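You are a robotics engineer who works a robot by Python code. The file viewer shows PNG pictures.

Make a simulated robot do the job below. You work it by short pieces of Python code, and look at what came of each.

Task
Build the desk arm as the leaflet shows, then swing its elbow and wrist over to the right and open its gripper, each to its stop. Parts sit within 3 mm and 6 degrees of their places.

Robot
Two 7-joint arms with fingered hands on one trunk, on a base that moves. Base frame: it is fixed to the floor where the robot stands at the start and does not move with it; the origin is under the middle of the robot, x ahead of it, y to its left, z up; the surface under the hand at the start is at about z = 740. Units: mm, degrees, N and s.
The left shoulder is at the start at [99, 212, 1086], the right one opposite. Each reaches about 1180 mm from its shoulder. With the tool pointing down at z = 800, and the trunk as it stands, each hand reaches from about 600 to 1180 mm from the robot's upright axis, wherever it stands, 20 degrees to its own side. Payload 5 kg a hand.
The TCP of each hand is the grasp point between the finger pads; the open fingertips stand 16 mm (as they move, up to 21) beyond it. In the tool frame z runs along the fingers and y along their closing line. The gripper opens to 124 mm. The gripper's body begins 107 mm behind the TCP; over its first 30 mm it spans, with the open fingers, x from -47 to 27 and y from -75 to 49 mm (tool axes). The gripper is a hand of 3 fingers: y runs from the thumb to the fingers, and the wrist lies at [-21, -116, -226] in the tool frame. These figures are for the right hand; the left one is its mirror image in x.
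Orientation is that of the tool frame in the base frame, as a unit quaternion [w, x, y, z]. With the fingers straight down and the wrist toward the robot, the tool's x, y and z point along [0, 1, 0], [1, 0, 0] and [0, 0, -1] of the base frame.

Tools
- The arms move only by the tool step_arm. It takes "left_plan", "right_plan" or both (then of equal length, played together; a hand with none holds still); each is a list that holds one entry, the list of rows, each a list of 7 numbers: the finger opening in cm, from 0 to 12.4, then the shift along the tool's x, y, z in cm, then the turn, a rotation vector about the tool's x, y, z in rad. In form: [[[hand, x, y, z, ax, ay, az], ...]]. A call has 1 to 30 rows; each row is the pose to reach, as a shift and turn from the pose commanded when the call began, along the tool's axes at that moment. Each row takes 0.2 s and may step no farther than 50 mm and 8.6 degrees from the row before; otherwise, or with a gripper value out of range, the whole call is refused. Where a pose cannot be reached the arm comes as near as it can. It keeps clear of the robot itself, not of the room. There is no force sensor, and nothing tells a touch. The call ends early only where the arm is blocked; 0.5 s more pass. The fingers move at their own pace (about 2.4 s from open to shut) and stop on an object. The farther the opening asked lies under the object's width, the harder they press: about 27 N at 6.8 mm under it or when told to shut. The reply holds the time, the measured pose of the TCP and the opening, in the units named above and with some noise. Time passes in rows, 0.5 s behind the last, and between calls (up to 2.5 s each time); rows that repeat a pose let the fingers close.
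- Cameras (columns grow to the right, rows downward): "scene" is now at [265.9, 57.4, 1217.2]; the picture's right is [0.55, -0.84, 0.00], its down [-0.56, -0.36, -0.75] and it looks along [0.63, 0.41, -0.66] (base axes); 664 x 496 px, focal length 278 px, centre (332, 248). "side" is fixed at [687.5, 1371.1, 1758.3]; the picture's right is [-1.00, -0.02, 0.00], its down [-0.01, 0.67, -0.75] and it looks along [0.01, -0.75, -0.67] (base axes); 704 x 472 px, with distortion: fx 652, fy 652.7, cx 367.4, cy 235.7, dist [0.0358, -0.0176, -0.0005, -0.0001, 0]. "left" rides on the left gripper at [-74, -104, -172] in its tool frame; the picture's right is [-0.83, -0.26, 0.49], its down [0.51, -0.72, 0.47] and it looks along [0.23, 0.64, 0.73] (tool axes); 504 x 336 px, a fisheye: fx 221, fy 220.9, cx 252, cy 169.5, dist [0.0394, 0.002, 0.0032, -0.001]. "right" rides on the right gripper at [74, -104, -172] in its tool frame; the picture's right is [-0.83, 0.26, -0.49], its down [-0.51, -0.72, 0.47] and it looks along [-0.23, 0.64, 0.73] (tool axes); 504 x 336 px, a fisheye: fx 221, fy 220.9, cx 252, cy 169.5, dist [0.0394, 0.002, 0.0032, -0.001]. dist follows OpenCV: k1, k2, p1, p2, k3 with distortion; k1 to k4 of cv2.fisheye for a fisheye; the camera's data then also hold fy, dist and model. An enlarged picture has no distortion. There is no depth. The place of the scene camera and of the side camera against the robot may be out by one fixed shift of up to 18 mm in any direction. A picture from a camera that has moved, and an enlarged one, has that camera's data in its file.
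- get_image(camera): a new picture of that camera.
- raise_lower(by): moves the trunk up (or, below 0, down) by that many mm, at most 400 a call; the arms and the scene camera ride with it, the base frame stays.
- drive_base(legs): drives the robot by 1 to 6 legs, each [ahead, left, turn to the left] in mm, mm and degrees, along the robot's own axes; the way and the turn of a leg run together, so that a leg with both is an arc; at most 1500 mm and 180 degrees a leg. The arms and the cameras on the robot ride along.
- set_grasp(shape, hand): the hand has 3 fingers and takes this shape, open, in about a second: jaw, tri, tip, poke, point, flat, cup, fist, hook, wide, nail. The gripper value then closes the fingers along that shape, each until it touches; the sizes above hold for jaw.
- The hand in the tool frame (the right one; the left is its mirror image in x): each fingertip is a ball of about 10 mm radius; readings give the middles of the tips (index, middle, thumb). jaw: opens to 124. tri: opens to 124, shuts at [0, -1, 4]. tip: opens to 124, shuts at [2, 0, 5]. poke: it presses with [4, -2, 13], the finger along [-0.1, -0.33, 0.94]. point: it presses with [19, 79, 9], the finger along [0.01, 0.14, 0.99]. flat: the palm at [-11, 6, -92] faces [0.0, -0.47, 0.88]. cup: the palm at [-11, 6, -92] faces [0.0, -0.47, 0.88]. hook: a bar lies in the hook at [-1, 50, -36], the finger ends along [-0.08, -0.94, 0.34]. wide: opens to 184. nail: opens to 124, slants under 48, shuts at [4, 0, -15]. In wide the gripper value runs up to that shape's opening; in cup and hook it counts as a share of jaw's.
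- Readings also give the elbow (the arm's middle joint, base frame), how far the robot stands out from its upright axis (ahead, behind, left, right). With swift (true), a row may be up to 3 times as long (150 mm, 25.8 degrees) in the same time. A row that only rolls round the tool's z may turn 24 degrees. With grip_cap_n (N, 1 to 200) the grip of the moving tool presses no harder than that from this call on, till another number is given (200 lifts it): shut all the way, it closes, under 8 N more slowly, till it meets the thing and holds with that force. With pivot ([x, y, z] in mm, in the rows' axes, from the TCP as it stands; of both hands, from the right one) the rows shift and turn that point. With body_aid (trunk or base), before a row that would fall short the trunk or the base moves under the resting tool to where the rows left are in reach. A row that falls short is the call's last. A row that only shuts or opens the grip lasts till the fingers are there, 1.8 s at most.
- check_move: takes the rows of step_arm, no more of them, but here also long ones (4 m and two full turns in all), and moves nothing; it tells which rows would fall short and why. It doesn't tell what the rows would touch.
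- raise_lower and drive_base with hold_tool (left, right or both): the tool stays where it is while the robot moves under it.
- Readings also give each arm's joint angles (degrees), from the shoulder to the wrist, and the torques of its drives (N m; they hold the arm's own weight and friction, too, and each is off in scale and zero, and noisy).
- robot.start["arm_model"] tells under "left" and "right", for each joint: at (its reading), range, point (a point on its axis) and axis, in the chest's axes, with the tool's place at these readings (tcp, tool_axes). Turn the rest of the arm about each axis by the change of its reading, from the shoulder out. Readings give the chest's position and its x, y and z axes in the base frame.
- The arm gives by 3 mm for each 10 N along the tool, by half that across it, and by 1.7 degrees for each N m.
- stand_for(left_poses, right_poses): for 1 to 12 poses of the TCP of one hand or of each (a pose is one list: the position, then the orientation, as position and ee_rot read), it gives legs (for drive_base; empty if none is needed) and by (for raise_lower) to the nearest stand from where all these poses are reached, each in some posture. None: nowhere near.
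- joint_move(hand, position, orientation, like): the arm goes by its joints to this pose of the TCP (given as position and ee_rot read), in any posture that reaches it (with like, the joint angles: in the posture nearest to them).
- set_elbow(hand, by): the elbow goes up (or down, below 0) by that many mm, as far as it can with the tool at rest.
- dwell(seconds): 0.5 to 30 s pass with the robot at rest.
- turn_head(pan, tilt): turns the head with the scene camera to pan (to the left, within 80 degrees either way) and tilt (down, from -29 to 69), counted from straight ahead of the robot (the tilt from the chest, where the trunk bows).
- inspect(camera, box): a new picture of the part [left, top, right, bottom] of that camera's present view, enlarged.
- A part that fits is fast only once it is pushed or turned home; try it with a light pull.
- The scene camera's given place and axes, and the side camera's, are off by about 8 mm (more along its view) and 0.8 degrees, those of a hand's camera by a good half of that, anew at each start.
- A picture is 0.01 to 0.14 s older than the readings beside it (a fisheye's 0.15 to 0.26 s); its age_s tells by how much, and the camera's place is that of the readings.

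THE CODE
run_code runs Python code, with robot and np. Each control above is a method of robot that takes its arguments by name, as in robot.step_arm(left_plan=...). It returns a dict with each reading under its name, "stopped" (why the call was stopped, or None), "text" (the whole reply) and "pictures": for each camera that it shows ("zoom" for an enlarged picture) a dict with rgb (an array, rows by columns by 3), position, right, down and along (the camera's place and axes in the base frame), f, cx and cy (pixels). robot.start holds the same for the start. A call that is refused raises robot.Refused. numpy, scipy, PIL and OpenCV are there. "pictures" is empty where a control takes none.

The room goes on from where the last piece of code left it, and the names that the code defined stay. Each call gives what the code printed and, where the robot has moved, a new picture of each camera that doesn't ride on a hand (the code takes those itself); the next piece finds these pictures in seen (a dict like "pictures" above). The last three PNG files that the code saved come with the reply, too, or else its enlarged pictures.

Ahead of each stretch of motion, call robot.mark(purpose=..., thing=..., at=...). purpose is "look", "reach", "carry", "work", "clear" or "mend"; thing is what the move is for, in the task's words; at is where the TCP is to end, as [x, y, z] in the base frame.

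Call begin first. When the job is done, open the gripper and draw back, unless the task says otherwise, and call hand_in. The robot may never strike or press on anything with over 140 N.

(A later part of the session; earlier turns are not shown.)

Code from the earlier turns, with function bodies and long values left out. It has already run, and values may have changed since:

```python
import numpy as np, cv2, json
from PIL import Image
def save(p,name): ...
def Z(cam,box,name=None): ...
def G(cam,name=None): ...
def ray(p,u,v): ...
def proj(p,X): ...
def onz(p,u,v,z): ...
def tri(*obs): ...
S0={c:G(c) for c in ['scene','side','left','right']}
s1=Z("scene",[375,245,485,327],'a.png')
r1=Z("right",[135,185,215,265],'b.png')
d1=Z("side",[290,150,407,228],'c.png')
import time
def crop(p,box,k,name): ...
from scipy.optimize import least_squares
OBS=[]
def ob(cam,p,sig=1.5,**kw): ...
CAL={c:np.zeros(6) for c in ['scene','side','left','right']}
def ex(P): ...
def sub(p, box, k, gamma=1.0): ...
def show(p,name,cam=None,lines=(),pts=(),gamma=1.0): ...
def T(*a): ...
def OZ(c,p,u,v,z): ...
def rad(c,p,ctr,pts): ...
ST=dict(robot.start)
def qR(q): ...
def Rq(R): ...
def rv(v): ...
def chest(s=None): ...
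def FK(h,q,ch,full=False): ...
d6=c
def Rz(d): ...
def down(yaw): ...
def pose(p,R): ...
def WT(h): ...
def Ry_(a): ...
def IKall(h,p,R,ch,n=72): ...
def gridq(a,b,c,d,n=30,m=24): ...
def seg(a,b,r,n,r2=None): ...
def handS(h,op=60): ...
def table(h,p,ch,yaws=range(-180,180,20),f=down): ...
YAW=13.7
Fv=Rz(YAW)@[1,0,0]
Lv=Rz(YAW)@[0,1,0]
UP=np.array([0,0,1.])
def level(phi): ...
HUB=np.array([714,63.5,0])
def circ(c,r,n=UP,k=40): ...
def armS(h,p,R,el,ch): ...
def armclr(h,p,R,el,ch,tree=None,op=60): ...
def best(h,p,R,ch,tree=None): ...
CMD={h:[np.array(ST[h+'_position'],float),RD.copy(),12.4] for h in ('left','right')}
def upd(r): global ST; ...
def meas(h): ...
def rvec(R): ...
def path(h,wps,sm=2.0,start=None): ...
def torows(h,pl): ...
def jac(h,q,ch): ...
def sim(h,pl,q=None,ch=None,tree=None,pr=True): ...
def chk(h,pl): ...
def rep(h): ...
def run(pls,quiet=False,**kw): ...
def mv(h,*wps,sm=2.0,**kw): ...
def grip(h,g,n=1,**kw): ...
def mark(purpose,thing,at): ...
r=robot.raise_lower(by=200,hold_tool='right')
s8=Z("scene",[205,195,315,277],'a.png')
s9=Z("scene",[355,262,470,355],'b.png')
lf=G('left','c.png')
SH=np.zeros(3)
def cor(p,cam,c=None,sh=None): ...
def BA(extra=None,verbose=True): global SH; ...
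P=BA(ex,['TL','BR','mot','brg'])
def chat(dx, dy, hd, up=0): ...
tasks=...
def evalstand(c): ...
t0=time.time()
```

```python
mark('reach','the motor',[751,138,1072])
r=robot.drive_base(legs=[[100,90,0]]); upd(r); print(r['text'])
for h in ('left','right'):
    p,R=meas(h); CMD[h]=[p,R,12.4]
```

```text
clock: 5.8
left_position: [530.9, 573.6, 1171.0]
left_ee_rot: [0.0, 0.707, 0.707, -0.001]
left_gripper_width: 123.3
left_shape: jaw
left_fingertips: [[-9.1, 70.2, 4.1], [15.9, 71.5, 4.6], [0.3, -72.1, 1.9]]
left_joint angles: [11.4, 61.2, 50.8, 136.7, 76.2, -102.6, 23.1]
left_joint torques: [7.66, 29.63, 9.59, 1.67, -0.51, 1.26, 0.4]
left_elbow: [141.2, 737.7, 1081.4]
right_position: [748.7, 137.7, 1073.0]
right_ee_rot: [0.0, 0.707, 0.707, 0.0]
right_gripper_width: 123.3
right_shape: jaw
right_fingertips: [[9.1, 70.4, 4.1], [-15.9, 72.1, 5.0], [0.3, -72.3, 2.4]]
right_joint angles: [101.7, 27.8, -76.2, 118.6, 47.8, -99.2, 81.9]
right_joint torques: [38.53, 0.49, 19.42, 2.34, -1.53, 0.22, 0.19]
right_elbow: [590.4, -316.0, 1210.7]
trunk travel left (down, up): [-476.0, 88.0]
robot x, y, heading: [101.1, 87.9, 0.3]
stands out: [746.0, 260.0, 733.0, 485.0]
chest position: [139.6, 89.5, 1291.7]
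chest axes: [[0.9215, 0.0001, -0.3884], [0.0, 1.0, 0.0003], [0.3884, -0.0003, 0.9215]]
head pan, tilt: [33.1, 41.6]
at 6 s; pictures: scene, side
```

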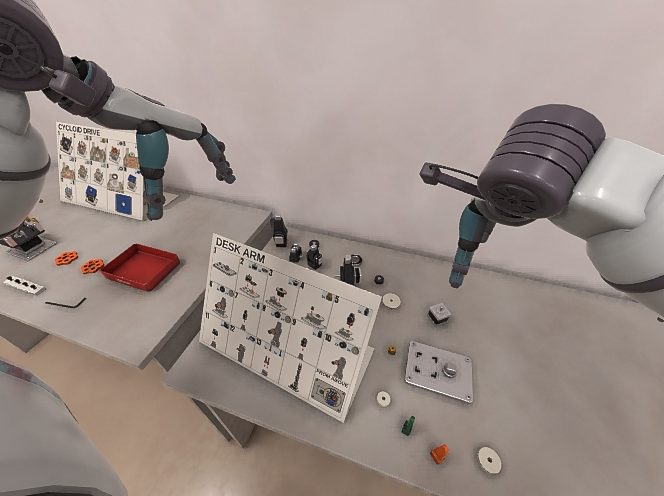

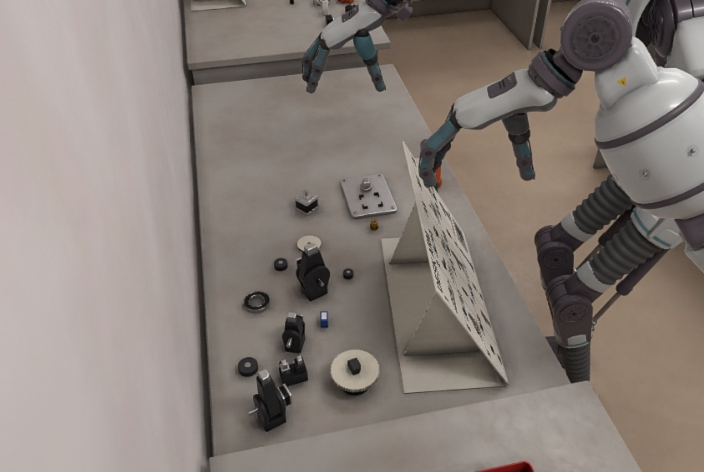

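```python
LM={'TL':(-1,1.5),'TR':(-1,1.5),'BL':(-1,1.5),'BR':(-1,1.5),'discA':(-1,4.5),'discB':(-1,4.5),'disc3':(-1,4.5),'cap1':(1,5.5),'cap2':(1,4.5),'cap3':(1,3.3),'pin':(-1,3.)}
def ZA(cam,X,half,full=None):
    """enlarged picture round a point; half = half width in mm"""
    full=full or G(cam); q=cor(full,cam); X=np.array(X,float); uv=proj(q,X); H,W=full['rgb'].shape[:2]
    d=np.linalg.norm(X-q['position']); s=max(half*full['f']/d,4)
    if (X-q['position'])@q['along']<0.3*d or not(3<uv[0]<W-3 and 3<uv[1]<H-3): return None
    box=[max(0,uv[0]-s),max(0,uv[1]-s),min(W,uv[0]+s),min(H,uv[1]+s)]
    return Z(cam,np.round(box))
def local(p,cam,X,half,n=160):
    """virtual pinhole view aimed at X, cut from picture p (upright where it can be)"""
    q=cor(p,cam); o=q['position']; a=np.array(X,float)-o; d=np.linalg.norm(a); a/=d
    r=np.cross(q['down'],a); r/=np.linalg.norm(r); dn=np.cross(a,r); f=n/2/(half/d)
    u,v=np.meshgrid(np.arange(n)+.5-n/2,np.arange(n)+.5-n/2)
    D=a+u.reshape(-1,1)/f*r+v.reshape(-1,1)/f*dn
    uv=(proj(q,o+D*d)-0.5).astype(np.float32).reshape(n,n,2)
    im=cv2.remap(p['rgb'].astype(np.uint8),uv[...,0],uv[...,1],cv2.INTER_CUBIC)
    return dict(rgb=im,position=o,right=r,down=dn,along=a,f=f,cx=n/2,cy=n/2,src=p,cam=cam)
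def tosrc(v,u_,v_):
    o,d=ray(v,u_,v_); return proj(cor(v['src'],v['cam']),o+d*300)
def auto(cams,names=None,add=True,name='a.png'):
    tiles=[];found=[]
    for cam in cams:
        full=G(cam)
        for n in (names or LM):
            z=ZA(cam,P[n],22,full)
            if z is None: continue
            pol,r=LM[n]; half=max(9,2.6*r); v=local(z,cam,P[n],half,100); s=50/half
            g=cv2.GaussianBlur(v['rgb'].astype(np.float32).mean(2),(0,0),.8)*pol
            el=abs(v['along'][2]); k=cv2.GaussianBlur(g,(0,0),r*s*.5)-cv2.GaussianBlur(g,(0,0),r*s*1.2)
            m=int(50-4.5*s); m=max(m,12); kk=k[m:-m,m:-m]; iy,ix=np.unravel_index(kk.argmax(),kk.shape); iy+=m;ix+=m
            yy,xx=np.mgrid[:100,:100]; rr=np.hypot(xx-ix,yy-iy)/s
            inner=np.median(g[rr<r*.5*el+.2]); ring=np.median(g[(rr>r*1.3)&(rr<r*1.75)]); con=inner-ring
            th=ring+con*(.5 if r<2 or pol>0 else .35)
            nl,lab=cv2.connectedComponents(((g>th)&(rr<r*1.7)).astype(np.uint8)); ok=lab[iy,ix]>0
            if ok:
                ys,xs=np.nonzero(lab==lab[iy,ix]); hull=cv2.convexHull(np.c_[xs,ys].astype(np.int32)); M=cv2.moments(hull); ok=M['m00']>4
            if ok:
                cx,cy=M['m10']/M['m00']+.5,M['m01']/M['m00']+.5; ar=len(xs)/(np.pi*(r*s)**2*el); ok=con>25 and .45<ar<1.7
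            im=v['rgb'].copy()
            if ok:
                cv2.drawMarker(im,(int(cx),int(cy)),(255,0,0),cv2.MARKER_CROSS,7,1)
                uv=tosrc(v,cx,cy); dist=np.linalg.norm(P[n]-v['position'])
                sig=max(0.2 if r<2 or pol>0 else .3,dist/full['f']/6*.6)*z['f']/dist
                found.append((cam,{a:b for a,b in z.items() if a!='rgb'},n,uv[0],uv[1],sig))
            cv2.putText(im,cam[:2]+' '+n+('' if ok else ' X'),(2,11),0,.38,(255,255,0),1); tiles.append(im)
    while len(tiles)%8: tiles.append(np.zeros((100,100,3),np.uint8))
    Image.fromarray(np.vstack([np.hstack(tiles[i:i+8]) for i in range(0,len(tiles),8)])).save(name)
    if add: OBS.extend(found)
    return found
f_=auto(['scene','side','right','left'])
P=BA(ex,['TL','BR','mot','brg'])
```

```text
scene [-0.23 -0.41  3.61 -0.34  0.77  0.31] [3.24 3.35 4.15 0.13 0.16 0.13]
side [0.69 0.17 6.99 0.11 0.01 0.22] [3.4  3.33 5.19 0.14 0.16 0.17]
left [-1.72 -1.25 -5.4  -0.14 -0.25 -0.03] [2.14 2.2  2.8  0.18 0.16 0.14]
right [-1.78  0.58  3.62  0.15  0.01 -0.2 ] [2.25 2.09 2.67 0.15 0.17 0.14]
shift [ 0.63 -2.51 -8.83]
TL [735.88 161.97 750.96] [2.78 2.45 2.91]
BR [677.86  11.47 750.99] [2.77 2.61 2.92]
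mot [853.77 134.19 794.37] [2.99 2.58 2.94]
brg [932.58 446.35 748.68] [3.19 2.73 3.2 ]
rms 2.38 [('side', 'discA', np.float64(2.3)), ('side', 'discB', np.float64(22.2)), ('left', 'BL', np.float64(5.7))] pose dev [0.05 0.1  0.14 0.06 0.04 0.02]
at 6 s; pictures: a.png
```

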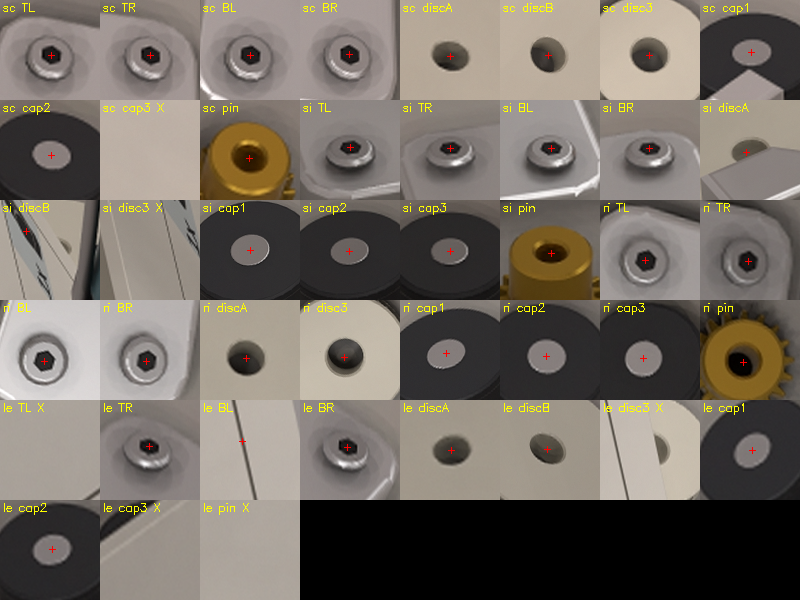

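```python
def prune(th=3.0):
    keep=[]
    for o in OBS:
        if o[2] in P:
            q=cor(o[1],o[0]); org,d=ray(q,o[3],o[4]); v=P[o[2]]-org; e=np.linalg.norm(v-(v@d)*d)
            if e>th: print('drop',o[0],o[2],round(e,1)); continue
        keep.append(o)
    OBS[:]=keep
OBS[:]=[o for o in OBS if not(o[0]=='side' and o[2] in('discA','discB')) and not (o[0]=='left' and o[2]=='BL')]
P=BA(ex,False); prune(2.0)
Rm=down(52.2); pm=np.r_[P['mot'][:2],835]+Rm@[3,0,0]
pl=path('right',[(pm+[0,0,40],Rm,7.0,35),(pm,Rm,7.0,20)]); o=sim('right',pl)
mark('reach','motor',pm)
run({'right':pl})
f_=auto(['right']); P=BA(ex,['TL','BR','mot','brg'])
rf=G('right','b.png')
```

```text
drop left TR 3.7
right 11 rows; end q [ 91.  31. -86.  91.  63. -47.  12.] elbow [ 557. -336. 1123.] maxerr 0.2 margin 18 hand 129 arm 217
right t 8.2 pos [849.6 136.2 834.9] err [-1.56  0.55 -0.1 ] rot err [0.  0.1 0.1] w 69.1 
  q [90.5, 30.6, -85.7, 91.5, 63.2, -47.0, 12.2] el [556.6, -331.7, 1123.2] tips [[8.2, 45.6, 4.4], [-16.0, 43.7, 5.7], [0.6, -45.2, 4.0]] 
  tq [41.58, 1.39, 20.14, 6.35, -0.31, 1.31, 0.19] chest [140.7, 89.0, 1292.6]
scene [ 1.29  2.25 -2.19 -0.39  0.63  0.35] [3.26 3.44 3.99 0.12 0.14 0.13]
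side [ 0.26  2.15 -3.44  0.07  0.05  0.04] [3.39 3.42 4.58 0.13 0.15 0.16]
left [ -2.68   6.45 -11.1   -0.29  -0.22   0.02] [1.88 2.4  2.49 0.18 0.16 0.14]
right [-2.08  4.34 -0.98  0.08 -0.23 -0.27] [1.55 1.6  1.98 0.12 0.13 0.13]
shift [-5.3   0.19 -9.07]
TL [729.76 162.45 745.18] [0.91 1.14 2.8 ]
BR [671.43  10.17 745.11] [1.06 1.27 2.8 ]
mot [849.2  134.5  788.76] [1.13 1.3  2.84]
brg [927.99 450.36 742.94] [1.37 1.63 3.08]
rms 0.58 [] pose dev [0.46 0.29 1.08 0.15 0.04 0.05]
at 8 s; pictures: scene, side, a.png, b.png
```

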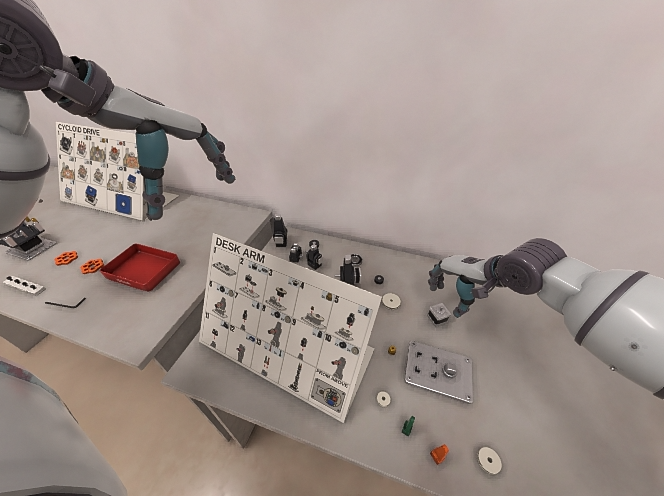

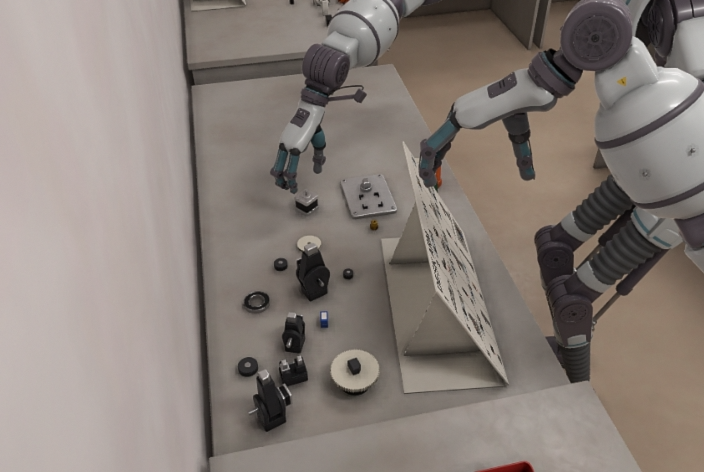

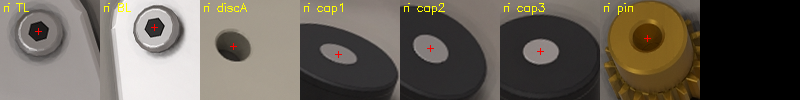

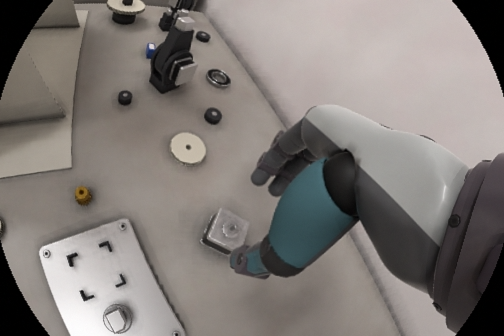

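```python
for i in range(3):
    g=G('right'); print(g['position'],g['along'].round(4).tolist())
p,R=meas('right'); print((g['position']-p)@R)
for o in OBS:
    if o[2] in P and o[0] in('right','left'):
        q=cor(o[1],o[0]); org,d=ray(q,o[3],o[4]); v=P[o[2]]-org; e=v-(v@d)*d
        print(o[0][0],o[1]['position'].round(),o[2],e.round(1),end=' | ')
```

```text
[ 728.6   99.1 1007.4] [0.5747, 0.3655, -0.7322]
[ 728.6   99.1 1007.4] [0.5747, 0.3655, -0.7322]
[ 728.6   99.1 1007.4] [0.5747, 0.3655, -0.7322]
[  73.37 -103.47 -172.29]
r [ 546.  121. 1247.] TL [-1.8 -0.8 -0.7] | r [ 546.  121. 1247.] TR [-1.8 -0.2 -0.8] | r [ 546.  121. 1247.] BL [-1.6 -0.7 -0.3] | r [ 546.  121. 1247.] BR [-1.8 -0.3 -0.4] | r [ 546.  121. 1247.] cap2 [-1.5 -0.9 -1.4] | r [ 546.  121. 1247.] discA [-1.8 -1.  -1.4] | r [ 546.  121. 1247.] pin [-1.9 -1.1 -0.7] | r [ 546.  121. 1247.] mot [-0.4 -1.6 -0.3] | r [ 546.  121. 1247.] cap3 [-1.6 -0.7 -1. ] | r [ 546.  121. 1247.] cap1 [-0.9 -0.2 -0.9] | r [ 546.  121. 1247.] brg [-1.9 -0.5 -1.8] | r [ 546.  121. 1247.] disc3 [-1.9 -0.8 -0.2] | l [ 328.  411. 1142.] fa1 [-0.6  0.1 -0.3] | l [ 328.  411. 1142.] fa2 [-0.5  0.1 -0.3] | l [ 328.  411. 1142.] fa3 [-0.8  0.2 -0.4] | l [ 328.  411. 1142.] fa4 [-0.7  0.1 -0.3] | r [ 546.  121. 1247.] discB [-1.8 -0.2 -0.1] | l [ 328.  411. 1142.] discB [-1.   0.3 -1. ] | l [ 328.  411. 1142.] disc3 [-0.2  0.7 -0.5] | l [ 328.  411. 1142.] BR [-0.2  0.9 -1.1] | r [ 546.  121. 1247.] lfbase [-1.6 -0.8 -0.6] | r [ 546.  121. 1247.] cap3 [-1.6 -0.8 -1. ] | r [ 546.  121. 1247.] lftr [-1.  -0.3 -0.5] | l [ 328.  411. 1142.] lftr [-0.2 -0.6  0.4] | r [ 644.  210. 1246.] TL [0.7 0.5 0.1] | r [ 644.  210. 1246.] TR [ 0.6  0.8 -0.1] | r [ 644.  210. 1246.] BL [ 1.   0.6 -0.1] | r [ 644.  210. 1246.] BR [ 0.8  0.8 -0.3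] | r [ 644.  210. 1246.] discA [0.4 0.2 0.2] | r [ 644.  210. 1246.] disc3 [ 1.   0.4 -0.2] | r [ 644.  210. 1246.] cap1 [ 0.5 -0.3  0.1] | r [ 644.  210. 1246.] cap2 [0.2 0.1 0.1] | r [ 644.  210. 1246.] cap3 [0.7 0.  0.2] | r [ 644.  210. 1246.] pin [1.  0.4 0.1] | l [ 427.  501. 1343.] TR [0.9 0.1 0.4] | l [ 427.  501. 1343.] BR [ 0.9 -0.   0.4] | l [ 427.  501. 1343.] discA [0.8 0.1 0.5] | l [ 427.  501. 1343.] discB [ 1.  -0.1  0.3] | l [ 427.  501. 1343.] cap1 [0.8 0.1 0.7] | l [ 427.  501. 1343.] cap2 [0.7 0.3 0.5] | r [ 729.   99. 1007.] TL [0.2 0.3 0.1] | r [ 729.   99. 1007.] BL [-0.3  0.1  0.1] | r [ 729.   99. 1007.] discA [0.5 0.7 0.7] | r [ 729.   99. 1007.] cap1 [-0.1  0.8  1.5] | r [ 729.   99. 1007.] cap2 [0.5 0.7 1. ] | r [ 729.   99. 1007.] cap3 [-0.   0.7  0.8] | r [ 729.   99. 1007.] pin [-0.2  0.5  0.3] |
at 8 s; pictures: none, as the robot has not moved
```

```python
EP=np.zeros(4)
def isold(cam,p):
    x=p['position']
    return cam!='side' and any(np.linalg.norm(x-a)<1.0 for a in OLDP)
OLDP=[S0[c]['position'] for c in ('scene','left','right')]+[s9['position'],lf['position']]
def epo(o,R,e):
    Rr=Rz(e[3]); c=np.array([700,200,0.]); return Rr@(o-c)+c+e[:3],Rr@R
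def cor(p,cam,c=None,sh=None):
    c=CAL[cam] if c is None else c; sh=SH if sh is None else sh
    R=np.stack([p['right'],p['down'],p['along']],1)
    u_,_,vt=np.linalg.svd(R);R=u_@vt
    R2=R@rv(np.radians(c[3:6])); o=np.array(p['position'])+R@c[:3]+(sh if cam in('scene','side') else 0)
    if isold(cam,p): o,R2=epo(o,R2,EP)
    q=dict(p); q['position']=o; q['right'],q['down'],q['along']=R2.T
    return q
PSIG=[.4]*3+[.08]*3
def BA(extra=None,verbose=True):
    global SH,EP,DEV
    from collections import Counter
    cnt=Counter(o[2] for o in OBS); names=[n for n in cnt if cnt[n]>1]
    use=[o for o in OBS if o[2] in names]; cams=list(CAL)
    pics={}
    for o in use: pics.setdefault((o[0],)+tuple(np.round(o[1]['position'],2)),[]).append(o)
    keys=list(pics)
    X0=[tri(*[(cor(o[1],o[0]),o[3],o[4]) for o in use if o[2]==n])[0] if n not in P else P[n] for n in names]
    x0=np.concatenate([np.concatenate([CAL[c] for c in cams]),EP,SH,np.ravel(X0),np.zeros(6*len(keys))])
    sg={'scene':[4,4,7]+[.5]*3,'side':[5,5,8]+[.5]*3,'left':[2.5,2.5,4]+[.3]*3,'right':[2.5,2.5,4]+[.3]*3}
    nc=6*len(cams)+7; npn=nc+3*len(names); ni={n:i for i,n in enumerate(names)}
    pre={}
    for k in keys:
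        os_=pics[k]; p=os_[0][1]; R=np.stack([p['right'],p['down'],p['along']],1); u_,_,vt=np.linalg.svd(R);R=u_@vt
        D=np.array([R.T@ray(o[1],o[3],o[4])[1] for o in os_]); w=np.array([o[1]['f']/o[5]/max(d[2],.6) for o,d in zip(os_,D)])
        pre[k]=(R,np.array(p['position']),D,w,[ni[o[2]] for o in os_],isold(k[0],p))
    def f(x):
        C={c:x[6*i:6*i+6] for i,c in enumerate(cams)};PP=x[nc:npn].reshape(-1,3); sh=x[nc-3:nc]; e=x[nc-7:nc-3]; r=[]
        for j,k in enumerate(keys):
            R,o,D,w,ix,old=pre[k]; c=C[k[0]]+x[npn+6*j:npn+6*j+6]
            o2=o+R@c[:3]+(sh if k[0] in('scene','side') else 0); R2=R@rv(np.radians(c[3:]))
            if old: o2,R2=epo(o2,R2,e)
            V=(PP[ix]-o2)@R2
            V/=np.linalg.norm(V,axis=1)[:,None]; r.append(((V-D)*w[:,None]).ravel())
        for c in cams: r.append(C[c]/sg[c])
        r.append(sh/8); r.append(e/[5,5,1,.3]); r.append((x[npn:].reshape(-1,6)/PSIG).ravel())
        if extra: r.append(np.array(extra({n:PP[i] for n,i in ni.items()})))
        return np.concatenate(r)
    s=least_squares(f,x0,loss='soft_l1',f_scale=2)
    for i,c in enumerate(cams): CAL[c]=s.x[6*i:6*i+6]
    SH=s.x[nc-3:nc]; EP=s.x[nc-7:nc-3]; DEV={k:s.x[npn+6*j:npn+6*j+6] for j,k in enumerate(keys)}
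    Pn={n:s.x[nc+3*i:nc+3*i+3] for i,n in enumerate(names)}
    if verbose:
        cov=np.sqrt(np.diag(np.linalg.inv(s.jac.T@s.jac)))
        for i,c in enumerate(cams): print(c,CAL[c],cov[6*i:6*i+6])
        print('shift',SH,'epoch',EP,'cost',round(s.cost,1))
        for i,n in enumerate(names):
            if verbose is True or n in verbose: print(n,Pn[n],cov[nc+3*i:nc+3*i+3])
        oo=[o for k in keys for o in pics[k]]; res=np.linalg.norm(s.fun[:3*len(oo)].reshape(-1,3),axis=1)
        print('rms',np.sqrt((res**2).mean()).round(2),[(o[0],o[2],r.round(1)) for o,r in zip(oo,res) if r>2],'pose dev',np.abs(s.x[npn:].reshape(-1,6)).max(0))
    return Pn
P=BA(ex,['TL','BR','mot','brg'])
def box(c,yaw,sx,sy,z0,z1):
    c=np.array([c[0],c[1],0.]); R=Rz(yaw); k=[c+R@[a*sx/2,b*sy/2,0] for a,b in [(1,1),(-1,1),(-1,-1),(1,-1),(1,1)]]
    lo=np.array(k)+[0,0,z0]; hi=np.array(k)+[0,0,z1]
    return [hi,lo]+[np.array([lo[i],hi[i]]) for i in range(4)]
def tips(h):
    p,R=meas(h); return np.array(ST[h+'_fingertips'])@R.T+p
def look(cams,X,half,name='a.png',lines=(),balls=(),n=420,gamma=.8,pts=()):
    out={};ims=[]
    for cam in cams:
        z=ZA(cam,X,half*1.15)
        if z is None: out[cam]=None; ims.append(np.zeros((n,n,3),np.uint8)); continue
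        v=local(z,cam,X,half,n); out[cam]=v
    draw([v for v in out.values() if v],name,lines,balls,gamma,pts)
    return out
def draw(vs,name,lines=(),balls=(),gamma=.8,pts=()):
    ims=[]
    for v in vs:
        im=(255*(v['rgb']/255.)**gamma).astype(np.uint8)
        for L in list(lines)+[circ(b,10,b-v['position']) for b in balls]:
            uv=np.atleast_2d(proj(v,L)); cv2.polylines(im,[np.round((uv-0.5)*16).astype(np.int32)],False,(255,40,40),1,cv2.LINE_AA,4)
        for X in pts:
            uv=proj(v,X); cv2.drawMarker(im,tuple(int(round(a-0.5)) for a in uv),(0,255,0),cv2.MARKER_CROSS,9,1)
        ims.append(im)
    Image.fromarray(np.hstack(ims)).save(name)
m=P['mot']
V=look(['scene','side','right'],np.r_[m[:2],800],70,'a.png',box(m,52.2,42,42,m[2]-55,m[2]-17),tips('right'),n=500)
```

```text
scene [ 0.8   1.91 -1.94 -0.36  0.68  0.39] [3.32 3.46 4.24 0.13 0.16 0.14]
side [ 0.33  2.6  -3.69  0.06  0.07  0.13] [3.97 3.91 4.82 0.13 0.16 0.17]
left [ -4.56   4.51 -12.09  -0.32  -0.19   0.12] [2.2  2.33 2.74 0.18 0.16 0.16]
right [-1.68  3.08 -2.44  0.05 -0.19 -0.21] [1.67 1.68 2.36 0.12 0.13 0.15]
shift [-5.2   0.54 -6.9 ] epoch [-2.05 -0.5  -1.32 -0.04] cost 32.3
TL [729.21 162.79 746.43] [1.08 1.23 3.04]
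BR [670.61  10.49 746.34] [1.24 1.38 3.05]
mot [848.59 134.59 790.18] [1.24 1.35 3.09]
brg [927.93 450.53 744.45] [1.52 1.71 3.29]
rms 0.5 [] pose dev [0.55 0.14 1.15 0.05 0.04 0.02]
at 8 s; pictures: a.png
```

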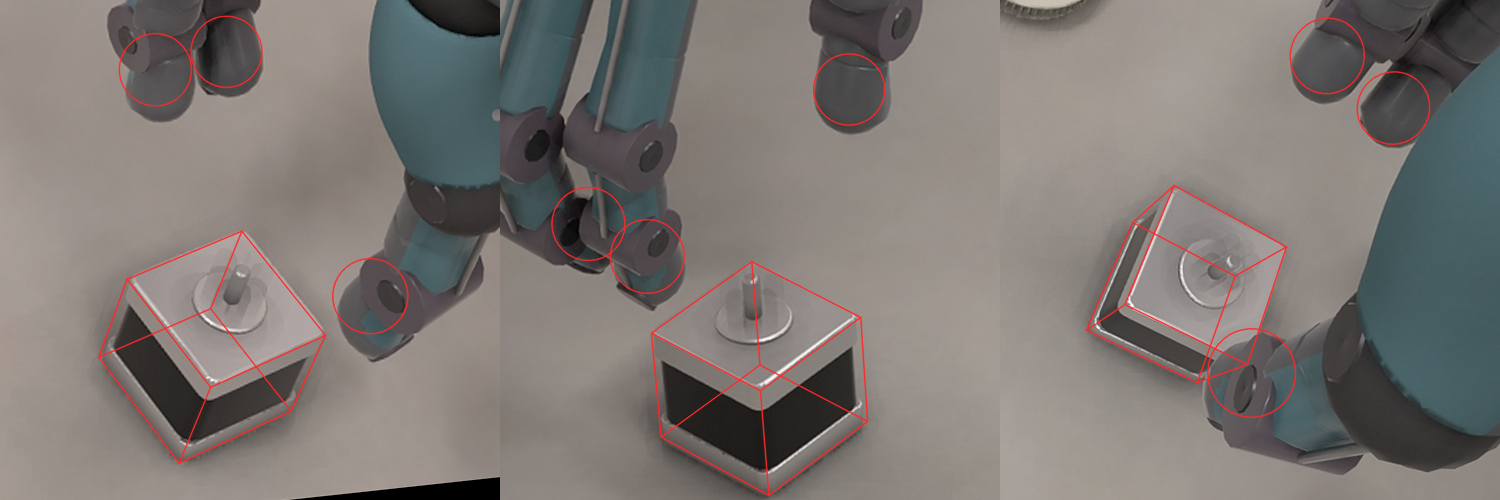

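```python
p,R=meas('right')
def tl(X): return (X-p)@R
a=tri((V['scene'],160,88),(V['right'],325,67),(V['side'],150,272)); print('index',tl(a[0]),a[1])
a=tri((V['scene'],372,326),(V['right'],243,385),(V['side'],351,96)); print('thumb',tl(a[0]),a[1])
print(ST['right_fingertips'])
T3=tips('right')
V1=look(['scene','side','right'],T3[0],22,'a.png',n=400)
V2=look(['scene','side','right'],T3[2],22,'b.png',n=400)
```

```text
index [ 6.66 44.54 10.03] [1.3, 1.8, 1.1]
thumb [ -0.58 -48.27  10.14] [2.5, 1.5, 1.6]
[[8.2, 45.6, 4.4], [-16.0, 43.7, 5.7], [0.6, -45.2, 4.0]]
at 8 s; pictures: a.png, b.png
```

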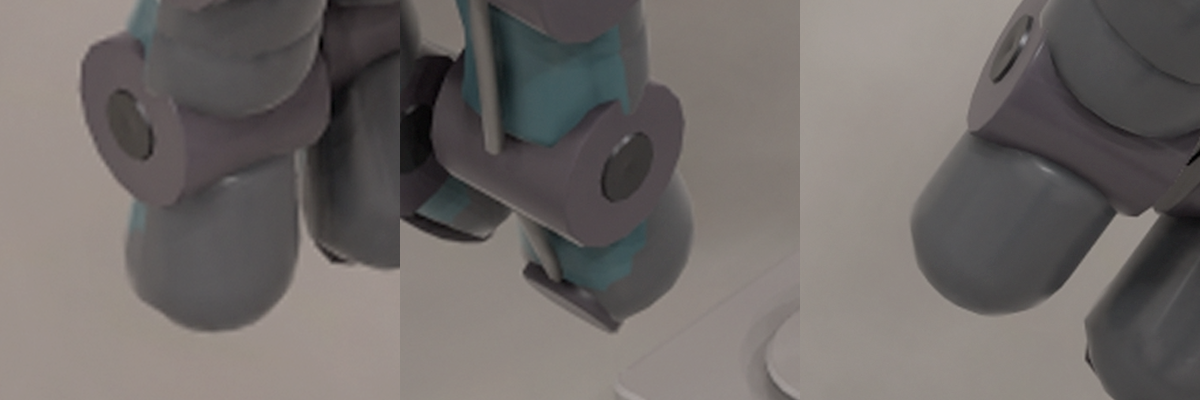

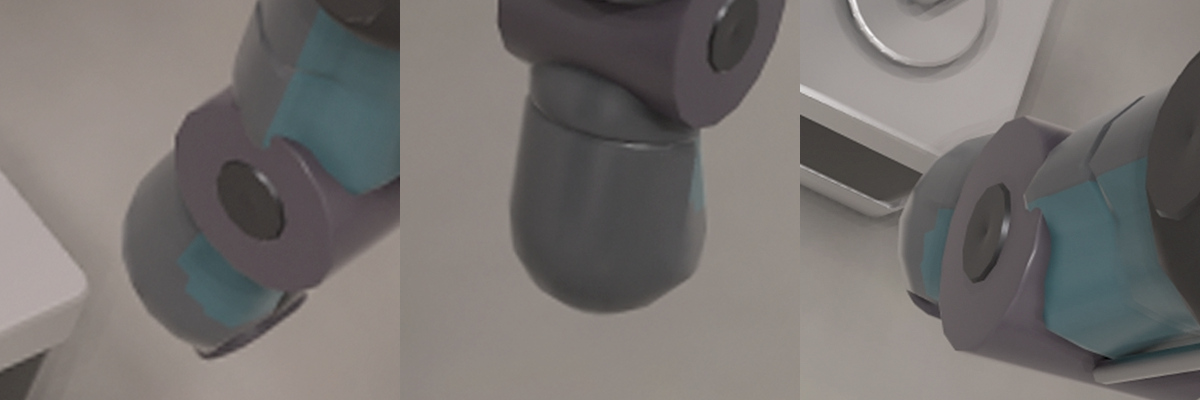

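```python
FIX={}
def obv(v,n,u_,v_,smm=.4):
    uv=tosrc(v,u_,v_); z=v['src']; X=FIX.get(n,P.get(n)); d=np.linalg.norm(X-v['position']) if X is not None else 400
    OBS.append((v['cam'],{a:b for a,b in z.items() if a!='rgb'},n,uv[0],uv[1],smm*z['f']/d))
FIX['ri0']=T3[0]; FIX['rt0']=T3[2]
for c,a,b in [('scene',(212,245),(218,248)),('side',(207,235),(208,215)),('right',(195,228),(198,230))]:
    obv(V1[c],'ri0',*a); obv(V2[c],'rt0',*b,smm=.6)
def ex(P):
    z=[P[k][2] for k in ('TL','TR','BL','BR')]
    return [(a-np.mean(z))/0.2 for a in z]+[a/.5 for k in FIX if k in P for a in P[k]-FIX[k]]
P=BA(ex,['TL','BR','mot','brg','ri0','rt0']); print(FIX)
T3l=tips('left')
V3=look(['scene','side','left'],T3l[0],26,'a.png',n=400)
V4=look(['scene','side','left'],T3l[2],26,'b.png',n=400)
```

```text
scene [ 0.57  0.86 -0.47 -0.36  0.63  0.37] [3.27 3.3  4.14 0.12 0.14 0.14]
side [ 1.23  1.68 -2.18  0.04  0.05  0.09] [3.94 3.78 4.53 0.13 0.16 0.16]
left [ -6.53   2.32 -13.17  -0.36  -0.2    0.1 ] [1.92 1.79 2.   0.16 0.16 0.15]
right [-1.21  0.39 -4.01  0.05 -0.2  -0.21] [0.84 0.81 1.1  0.11 0.12 0.14]
shift [-4.41  0.99 -4.05] epoch [-2.13 -0.4  -1.2  -0.04] cost 46.2
TL [729.35 164.42 750.82] [0.59 0.61 0.74]
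BR [671.04  12.59 750.75] [0.75 0.84 0.78]
mot [848.52 136.36 794.3 ] [0.76 0.71 0.9 ]
brg [927.6  451.42 748.55] [1.18 1.23 1.39]
ri0 [871.09 177.56 830.22] [0.42 0.43 0.46]
rt0 [821.39 100.14 831.08] [0.42 0.49 0.45]
rms 0.7 [('side', 'ri0', np.float64(3.2)), ('right', 'ri0', np.float64(2.5))] pose dev [0.67 0.36 0.92 0.08 0.06 0.03]
{'ri0': array([870.99, 177.3 , 830.49]), 'rt0': array([821.47, 100.81, 830.93])}
at 8 s; pictures: a.png, b.png
```

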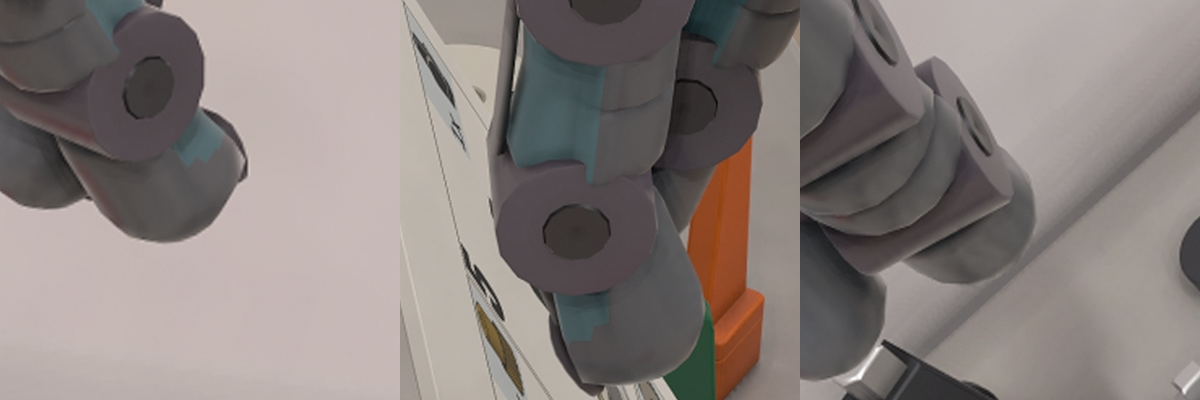

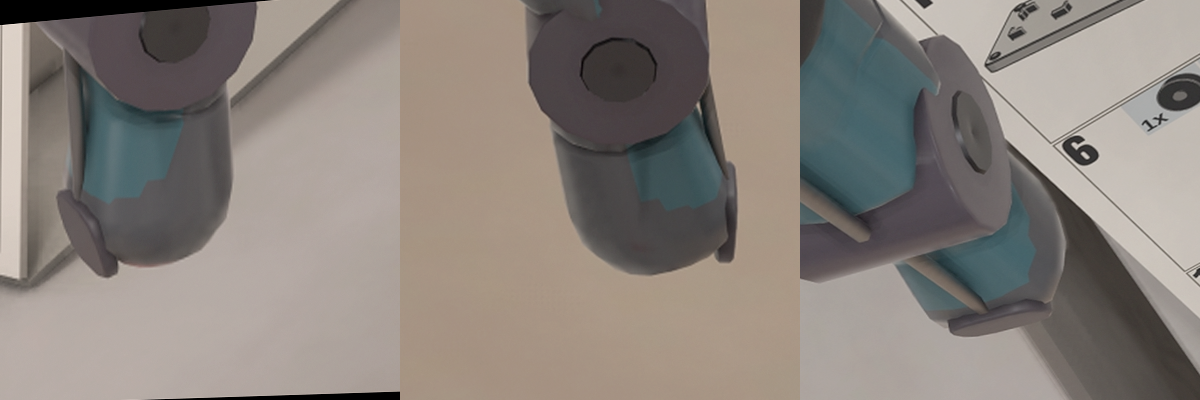

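```python
FIX['li0']=T3l[0]; FIX['lt0']=T3l[2]
obv(V3['scene'],'li0',165,168); obv(V3['left'],'li0',163,209,.5)
obv(V4['scene'],'lt0',149,183); obv(V4['side'],'lt0',249,191); obv(V4['left'],'lt0',182,245,.6)
P=BA(ex,['TL','BR','mot','brg','ri0','rt0','li0','lt0']); print(FIX)
for k,v in DEV.items(): print(k[0],np.round(k[1:]),v)
```

```text
scene [-0.62 -0.15  2.83 -0.33  0.68  0.32] [3.22 3.33 3.94 0.11 0.12 0.09]
side [1.15 0.45 8.61 0.11 0.09 0.13] [3.55 3.65 4.03 0.11 0.11 0.13]
left [-3.34  0.62 -6.4  -0.28 -0.09  0.09] [0.84 1.03 1.11 0.14 0.12 0.11]
right [-2.2   1.2   0.46  0.05 -0.18 -0.2 ] [0.85 0.72 0.87 0.1  0.11 0.11]
shift [-1.64 -1.2  -9.11] epoch [-1.21  0.22 -0.7  -0.06] cost 58.4
TL [730.7  164.18 751.15] [0.48 0.52 0.67]
BR [672.85  13.8  751.12] [0.58 0.65 0.72]
mot [848.69 136.36 794.25] [0.74 0.68 0.88]
brg [927.18 448.51 749.  ] [1.02 1.08 1.33]
ri0 [870.99 177.19 829.91] [0.41 0.4  0.51]
rt0 [821.55 100.4  830.94] [0.41 0.43 0.44]
li0 [ 602.43  565.21 1166.43] [0.46 0.44 0.48]
lt0 [ 459.14  574.45 1168.17] [0.5  0.44 0.43]
rms 0.72 [('side', 'ri0', np.float64(3.5)), ('right', 'ri0', np.float64(2.3))] pose dev [1.38 0.46 2.65 0.09 0.07 0.06]
{'ri0': array([870.99, 177.3 , 830.49]), 'rt0': array([821.47, 100.81, 830.93]), 'li0': array([ 602.09,  564.99, 1165.81]), 'lt0': array([ 459.8,  574.4, 1168.2])}
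scene [ 266.   57. 1217.] [ 0.   -0.04 -0.06 -0.    0.02 -0.01]
right [ 546.  121. 1247.] [-0.22  0.2   0.12 -0.02 -0.04 -0.03]
side [ 688. 1371. 1758.] [0.01 0.   0.02 0.   0.   0.  ]
left [ 328.  411. 1142.] [-0.07 -0.1  -0.03  0.02 -0.02 -0.03]
scene [ 204.   58. 1432.] [ 0.07 -0.02  0.02 -0.    0.04  0.02]
scene [ 302.  146. 1432.] [-0.06  0.06 -0.19 -0.04 -0.01  0.06]
right [ 644.  210. 1246.] [-0.7   0.25  1.14 -0.06 -0.04  0.  ]
left [ 427.  501. 1343.] [-0.03  0.07 -0.06 -0.03  0.    0.03]
right [ 729.   99. 1007.] [ 1.38 -0.46 -2.65  0.09  0.07  0.01]
scene [ 303.  147. 1431.] [-0.01 -0.01  0.26  0.03 -0.04 -0.06]
left [ 428.  502. 1342.] [ 0.03  0.05  0.03 -0.01  0.01  0.01]
at 8 s; pictures: none, as the robot has not moved
```

```python
old=[o for o in OBS if o[0]=='right' and abs(o[1]['position'][2]-1007.4)<.5 and o[2] in LM]
OBS[:]=[o for o in OBS if not any(o is a for a in old)]
f_=auto(['right'])
for o in old:
    for n in f_:
        if n[2]==o[2]: print(o[2],np.degrees(np.linalg.norm(ray(o[1],o[3],o[4])[1]-ray(n[1],n[3],n[4])[1])).round(2),n[1]['position'],n[1]['age_s'])
P=BA(ex,['TL','BR','mot','brg','ri0','rt0','li0','lt0'])
for k,v in DEV.items(): print(k[0],np.round(k[1:]),v)
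print(robot.get_image(camera='right')['text'])
```

```text
TL 0.01 [ 728.6   99.1 1007.4] 0.233
BL 0.02 [ 728.6   99.1 1007.4] 0.233
discA 0.01 [ 728.6   99.1 1007.4] 0.233
cap1 0.0 [ 728.6   99.1 1007.4] 0.233
cap2 0.0 [ 728.6   99.1 1007.4] 0.233
cap3 0.0 [ 728.6   99.1 1007.4] 0.233
pin 0.01 [ 728.6   99.1 1007.4] 0.233
scene [-0.6  -0.16  2.82 -0.33  0.68  0.32] [3.22 3.33 3.94 0.11 0.12 0.09]
side [1.18 0.47 8.63 0.11 0.09 0.13] [3.55 3.65 4.03 0.11 0.11 0.13]
left [-3.34  0.62 -6.39 -0.28 -0.09  0.08] [0.84 1.03 1.11 0.14 0.12 0.11]
right [-2.16  1.17  0.49  0.04 -0.18 -0.2 ] [0.85 0.72 0.87 0.1  0.11 0.11]
shift [-1.64 -1.23 -9.12] epoch [-1.23  0.2  -0.7  -0.06] cost 58.6
TL [730.68 164.15 751.13] [0.49 0.52 0.67]
BR [672.86  13.76 751.08] [0.58 0.65 0.72]
mot [848.69 136.33 794.22] [0.74 0.68 0.88]
brg [927.17 448.49 748.98] [1.02 1.08 1.33]
ri0 [870.99 177.19 829.91] [0.41 0.4  0.51]
rt0 [821.55 100.41 830.94] [0.41 0.43 0.44]
li0 [ 602.43  565.21 1166.43] [0.46 0.44 0.48]
lt0 [ 459.15  574.45 1168.16] [0.5  0.44 0.43]
rms 0.72 [('side', 'ri0', np.float64(3.5)), ('right', 'ri0', np.float64(2.3))] pose dev [1.36 0.46 2.69 0.09 0.07 0.06]
scene [ 266.   57. 1217.] [ 0.   -0.04 -0.06 -0.    0.02 -0.01]
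right [ 546.  121. 1247.] [-0.22  0.2   0.12 -0.02 -0.04 -0.03]
side [ 688. 1371. 1758.] [0.01 0.   0.02 0.   0.   0.  ]
left [ 328.  411. 1142.] [-0.07 -0.1  -0.03  0.02 -0.02 -0.03]
scene [ 204.   58. 1432.] [ 0.07 -0.02  0.02 -0.    0.04  0.02]
scene [ 302.  146. 1432.] [-0.06  0.06 -0.2  -0.04 -0.01  0.06]
right [ 644.  210. 1246.] [-0.7   0.25  1.15 -0.06 -0.04  0.  ]
left [ 427.  501. 1343.] [-0.03  0.07 -0.05 -0.03  0.    0.03]
scene [ 303.  147. 1431.] [-0.01 -0.01  0.26  0.03 -0.04 -0.06]
right [ 729.   99. 1007.] [ 1.36 -0.46 -2.69  0.09  0.07  0.02]
left [ 428.  502. 1342.] [ 0.03  0.05  0.03 -0.01  0.01  0.01]
taken
at 8 s; pictures: a.png
```

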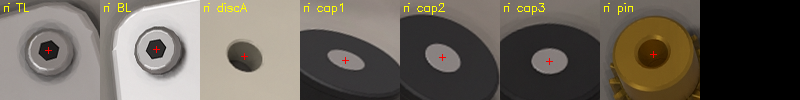

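```python
r=robot.dwell(seconds=0.5); upd(r); rep('right'); print(ST['left_position'])
old=[o for o in OBS if o[0]=='right' and abs(o[1]['position'][2]-1007.4)<.5 and o[2] in LM]
OBS[:]=[o for o in OBS if not any(o is a for a in old)]
f_=auto(['right'])
for o in old:
    for n in f_:
        if n[2]==o[2]: print(o[2],np.degrees(np.linalg.norm(ray(o[1],o[3],o[4])[1]-ray(n[1],n[3],n[4])[1])).round(2),n[1]['position'],n[1]['age_s'])
P=BA(ex,['TL','BR','mot','brg','ri0','rt0','li0','lt0'])
for k,v in DEV.items(): print(k[0],np.round(k[1:]),v)
```

```text
right t 8.7 pos [851.  136.7 835.2] err [-0.16  1.05  0.2 ] rot err [ 0.   0.1 -0. ] w 69.1 
  q [90.5, 30.7, -85.6, 91.5, 63.1, -46.9, 12.3] el [556.6, -331.7, 1123.2] tips [[8.2, 45.6, 4.4], [-16.0, 43.7, 5.7], [0.6, -45.2, 4.0]] 
  tq [41.55, 1.57, 20.59, 6.12, -0.27, 1.15, 0.16] chest [140.6, 88.9, 1292.6]
[531.8, 574.0, 1170.2]
TL 0.3 [ 728.4   99.1 1007.8] 0.241
BL 0.3 [ 728.4   99.1 1007.8] 0.241
discA 0.53 [ 728.4   99.1 1007.8] 0.241
cap1 0.38 [ 728.4   99.1 1007.8] 0.241
cap2 0.53 [ 728.4   99.1 1007.8] 0.241
cap3 0.53 [ 728.4   99.1 1007.8] 0.241
pin 0.42 [ 728.4   99.1 1007.8] 0.241
scene [-0.4  -0.73  3.74 -0.29  0.67  0.29] [3.23 3.36 3.98 0.11 0.11 0.08]
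side [ 2.44  0.49 10.92  0.14  0.    0.17] [3.62 3.65 4.08 0.11 0.11 0.13]
left [-3.17  0.73 -6.21 -0.22 -0.13  0.03] [0.84 1.02 1.06 0.14 0.12 0.11]
right [-2.37  1.41  0.73  0.11 -0.16 -0.24] [0.64 0.69 0.61 0.09 0.1  0.11]
shift [-2.33 -1.71 -9.16] epoch [-0.82  0.64 -0.13 -0.05] cost 27.4
TL [731.22 164.66 752.56] [0.48 0.62 0.75]
BR [673.55  14.51 752.49] [0.58 0.75 0.79]
mot [848.82 136.98 795.83] [0.73 0.79 0.93]
brg [926.86 448.55 750.84] [1.02 1.09 1.37]
ri0 [870.7  177.15 829.76] [0.41 0.39 0.52]
rt0 [821.35 100.64 831.08] [0.41 0.4  0.45]
li0 [ 602.52  565.15 1166.37] [0.47 0.43 0.47]
lt0 [ 459.29  574.28 1168.17] [0.47 0.44 0.43]
rms 0.49 [] pose dev [0.57 0.19 0.4  0.03 0.05 0.04]
scene [ 266.   57. 1217.] [ 0.02 -0.03 -0.04  0.01  0.03 -0.02]
right [ 546.  121. 1247.] [-0.21  0.14  0.01 -0.01 -0.05 -0.01]
side [ 688. 1371. 1758.] [0.02 0.   0.02 0.   0.   0.  ]
left [ 328.  411. 1142.] [-0.06 -0.12 -0.03  0.03 -0.02 -0.03]
scene [ 204.   58. 1432.] [ 0.08 -0.01  0.02 -0.01  0.04  0.02]
scene [ 302.  146. 1432.] [-0.07  0.   -0.16 -0.   -0.02  0.04]
right [ 644.  210. 1246.] [-0.57 -0.11  0.4  -0.01 -0.05  0.03]
left [ 427.  501. 1343.] [-0.04  0.06 -0.06 -0.03 -0.    0.02]
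scene [ 303.  147. 1431.] [-0.03  0.02  0.2  -0.01 -0.04 -0.02]
right [ 729.   99. 1007.] [ 0.28 -0.18 -0.02  0.03  0.04 -0.01]
left [ 428.  502. 1342.] [ 0.03  0.07  0.04 -0.01  0.01  0.01]
right [ 728.   99. 1008.] [ 0.38  0.19 -0.38  0.    0.04 -0.03]
at 9 s; pictures: scene, side, a.png
```

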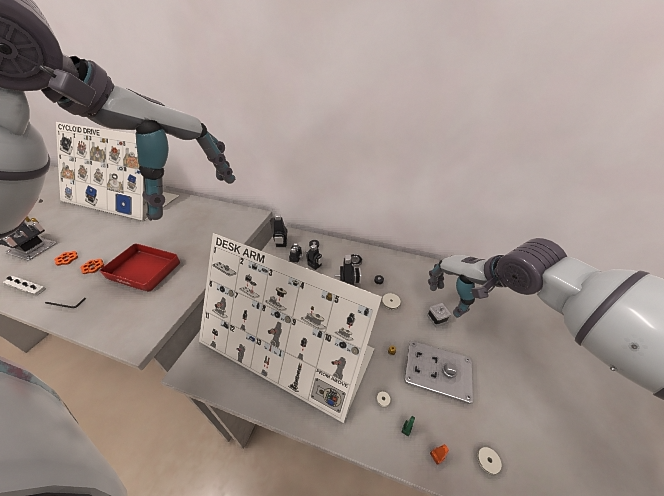

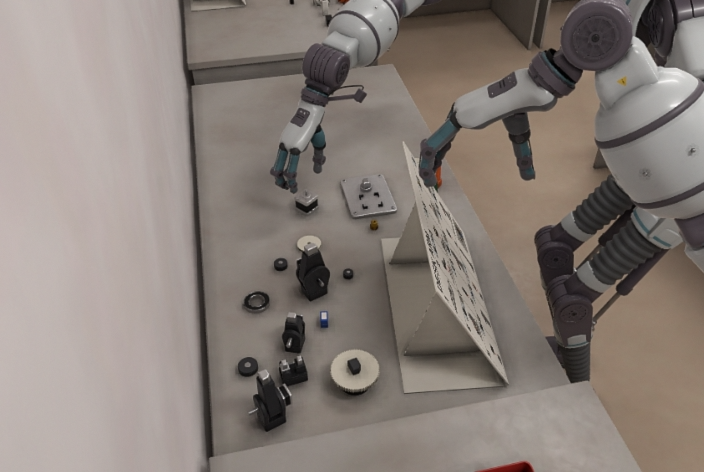

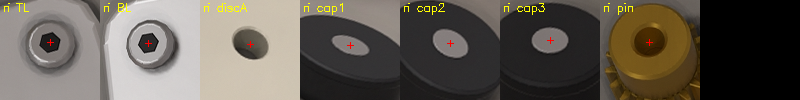

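```python
def plate():
    global PC,YAW,Fv,Lv
    PC=np.mean([P[k] for k in('TL','TR','BL','BR')],0); l=P['TL']-P['TR']+P['BL']-P['BR']; f=P['TL']-P['BL']+P['TR']-P['BR']
    YAW=np.degrees(np.arctan2(l[1],l[0]))-90; print('plate',PC,YAW,np.degrees(np.arctan2(f[1],f[0])),np.linalg.norm(l)/2,np.linalg.norm(f)/2)
    Fv=Rz(YAW)@[1,0,0]; Lv=Rz(YAW)@[0,1,0]
def pf(f,l,z): return np.r_[PC[:2],0]+f*Fv+l*Lv+z*UP
def topf(X): d=np.array(X)-np.r_[PC[:2],0]; return np.array([d@Fv,d@Lv,d[2]])
plate()
print([topf(T(('scene',s1,*a),('right',r1,*b),('side',d1,*c))[0]) for a,b,c in [((178,155),(160,162),(441,347)),((314,185),(282,188),(414,273)),((158,252),(118,279),(559,326)),((303,285),(247,305),(527,255))]])
print({k:P[k].round(1).tolist() for k in P if k in LM})
L=box(pf(0,32,0),YAW,42.6,42.6,750.5,758)[:2]+[circ(pf(0,-22,760.5),15),circ(pf(0,-22,750.5),15)]+box(pf(0,-22,0),YAW,16,22,760.5,776)[:1]
V=look(['scene','side','right'],pf(0,10,757),55,'a.png',L,n=520)
```

```text
plate [702.41  89.57 752.52] 13.869860468572895 13.865767153277762 131.95090895388907 91.98265504462528
[array([ 24.2 ,  55.52, 756.18]), array([ 24.73,   6.82, 756.6 ]), array([-24.42,  55.69, 757.22]), array([-23.6 ,   6.94, 756.69])]
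{'TL': [731.2, 164.7, 752.6], 'TR': [762.9, 36.5, 752.5], 'BL': [642.0, 142.6, 752.5], 'BR': [673.6, 14.5, 752.5], 'cap2': [889.7, 338.0, 753.8], 'discA': [832.9, 270.6, 749.1], 'pin': [686.4, 205.6, 759.6], 'cap3': [740.8, 365.4, 753.7], 'cap1': [919.3, 613.5, 754.4], 'disc3': [569.2, 175.7, 748.6], 'discB': [577.5, -47.2, 748.3]}
at 9 s; pictures: a.png
```

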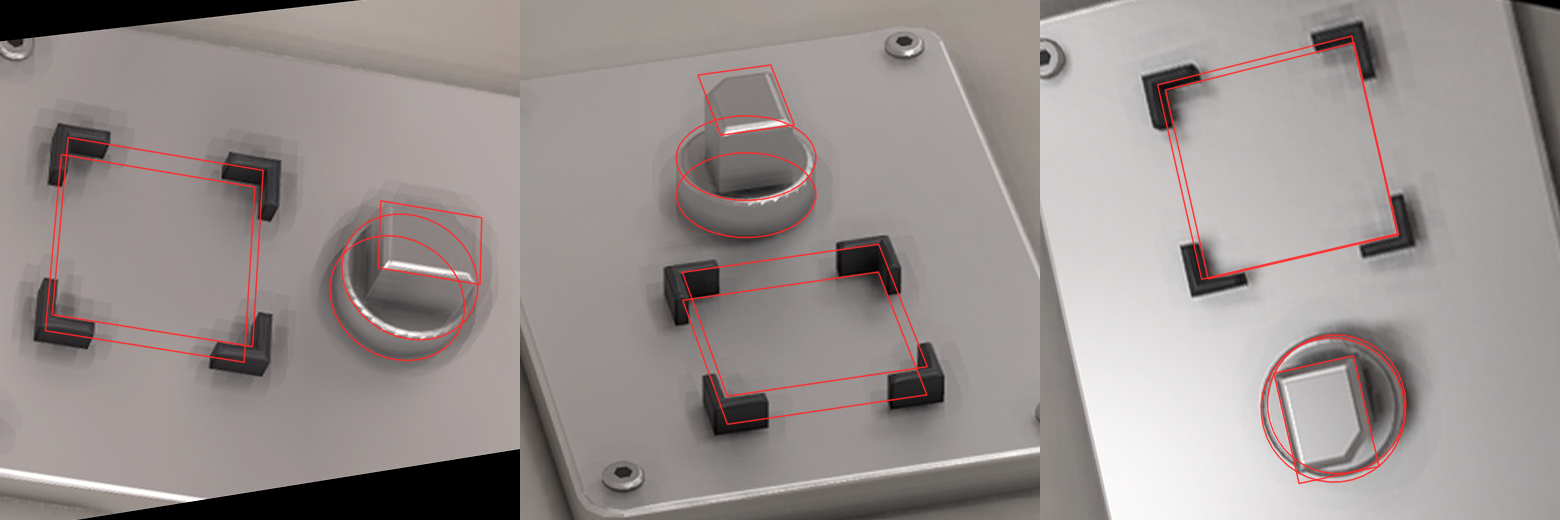

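```python
def run(pls,quiet=False,hold=1,**kw):
    n=max(len(v) for v in pls.values())+hold; pls={h:v+[v[-1]]*(n-len(v)) for h,v in pls.items()}
    k=int(np.ceil(n/30)); b=np.linspace(0,n,k+1).round().astype(int)
    for i,j in zip(b[:-1],b[1:]):
        r=robot.step_arm(**{h+'_plan':[torows(h,v[i:j])] for h,v in pls.items()},**kw); upd(r)
        for h,v in pls.items(): CMD[h]=[v[j-1][0].copy(),v[j-1][1].copy(),v[j-1][2]]
        if r['stopped']:
            print('STOPPED',r['stopped']); print(r['text'][:600])
            for h in pls: rep(h)
            raise RuntimeError('stopped')
    if not quiet:
        for h in pls: rep(h)
    return r
ZT=740.7
m=P['mot']
V=look(['scene','side','right'],np.r_[m[:2],770],38,'a.png',box(m,52.4,42,42,ZT,ZT+38)+[circ(np.r_[m[:2],ZT+40],11)],n=480)
```

```text
at 9 s; pictures: a.png
```

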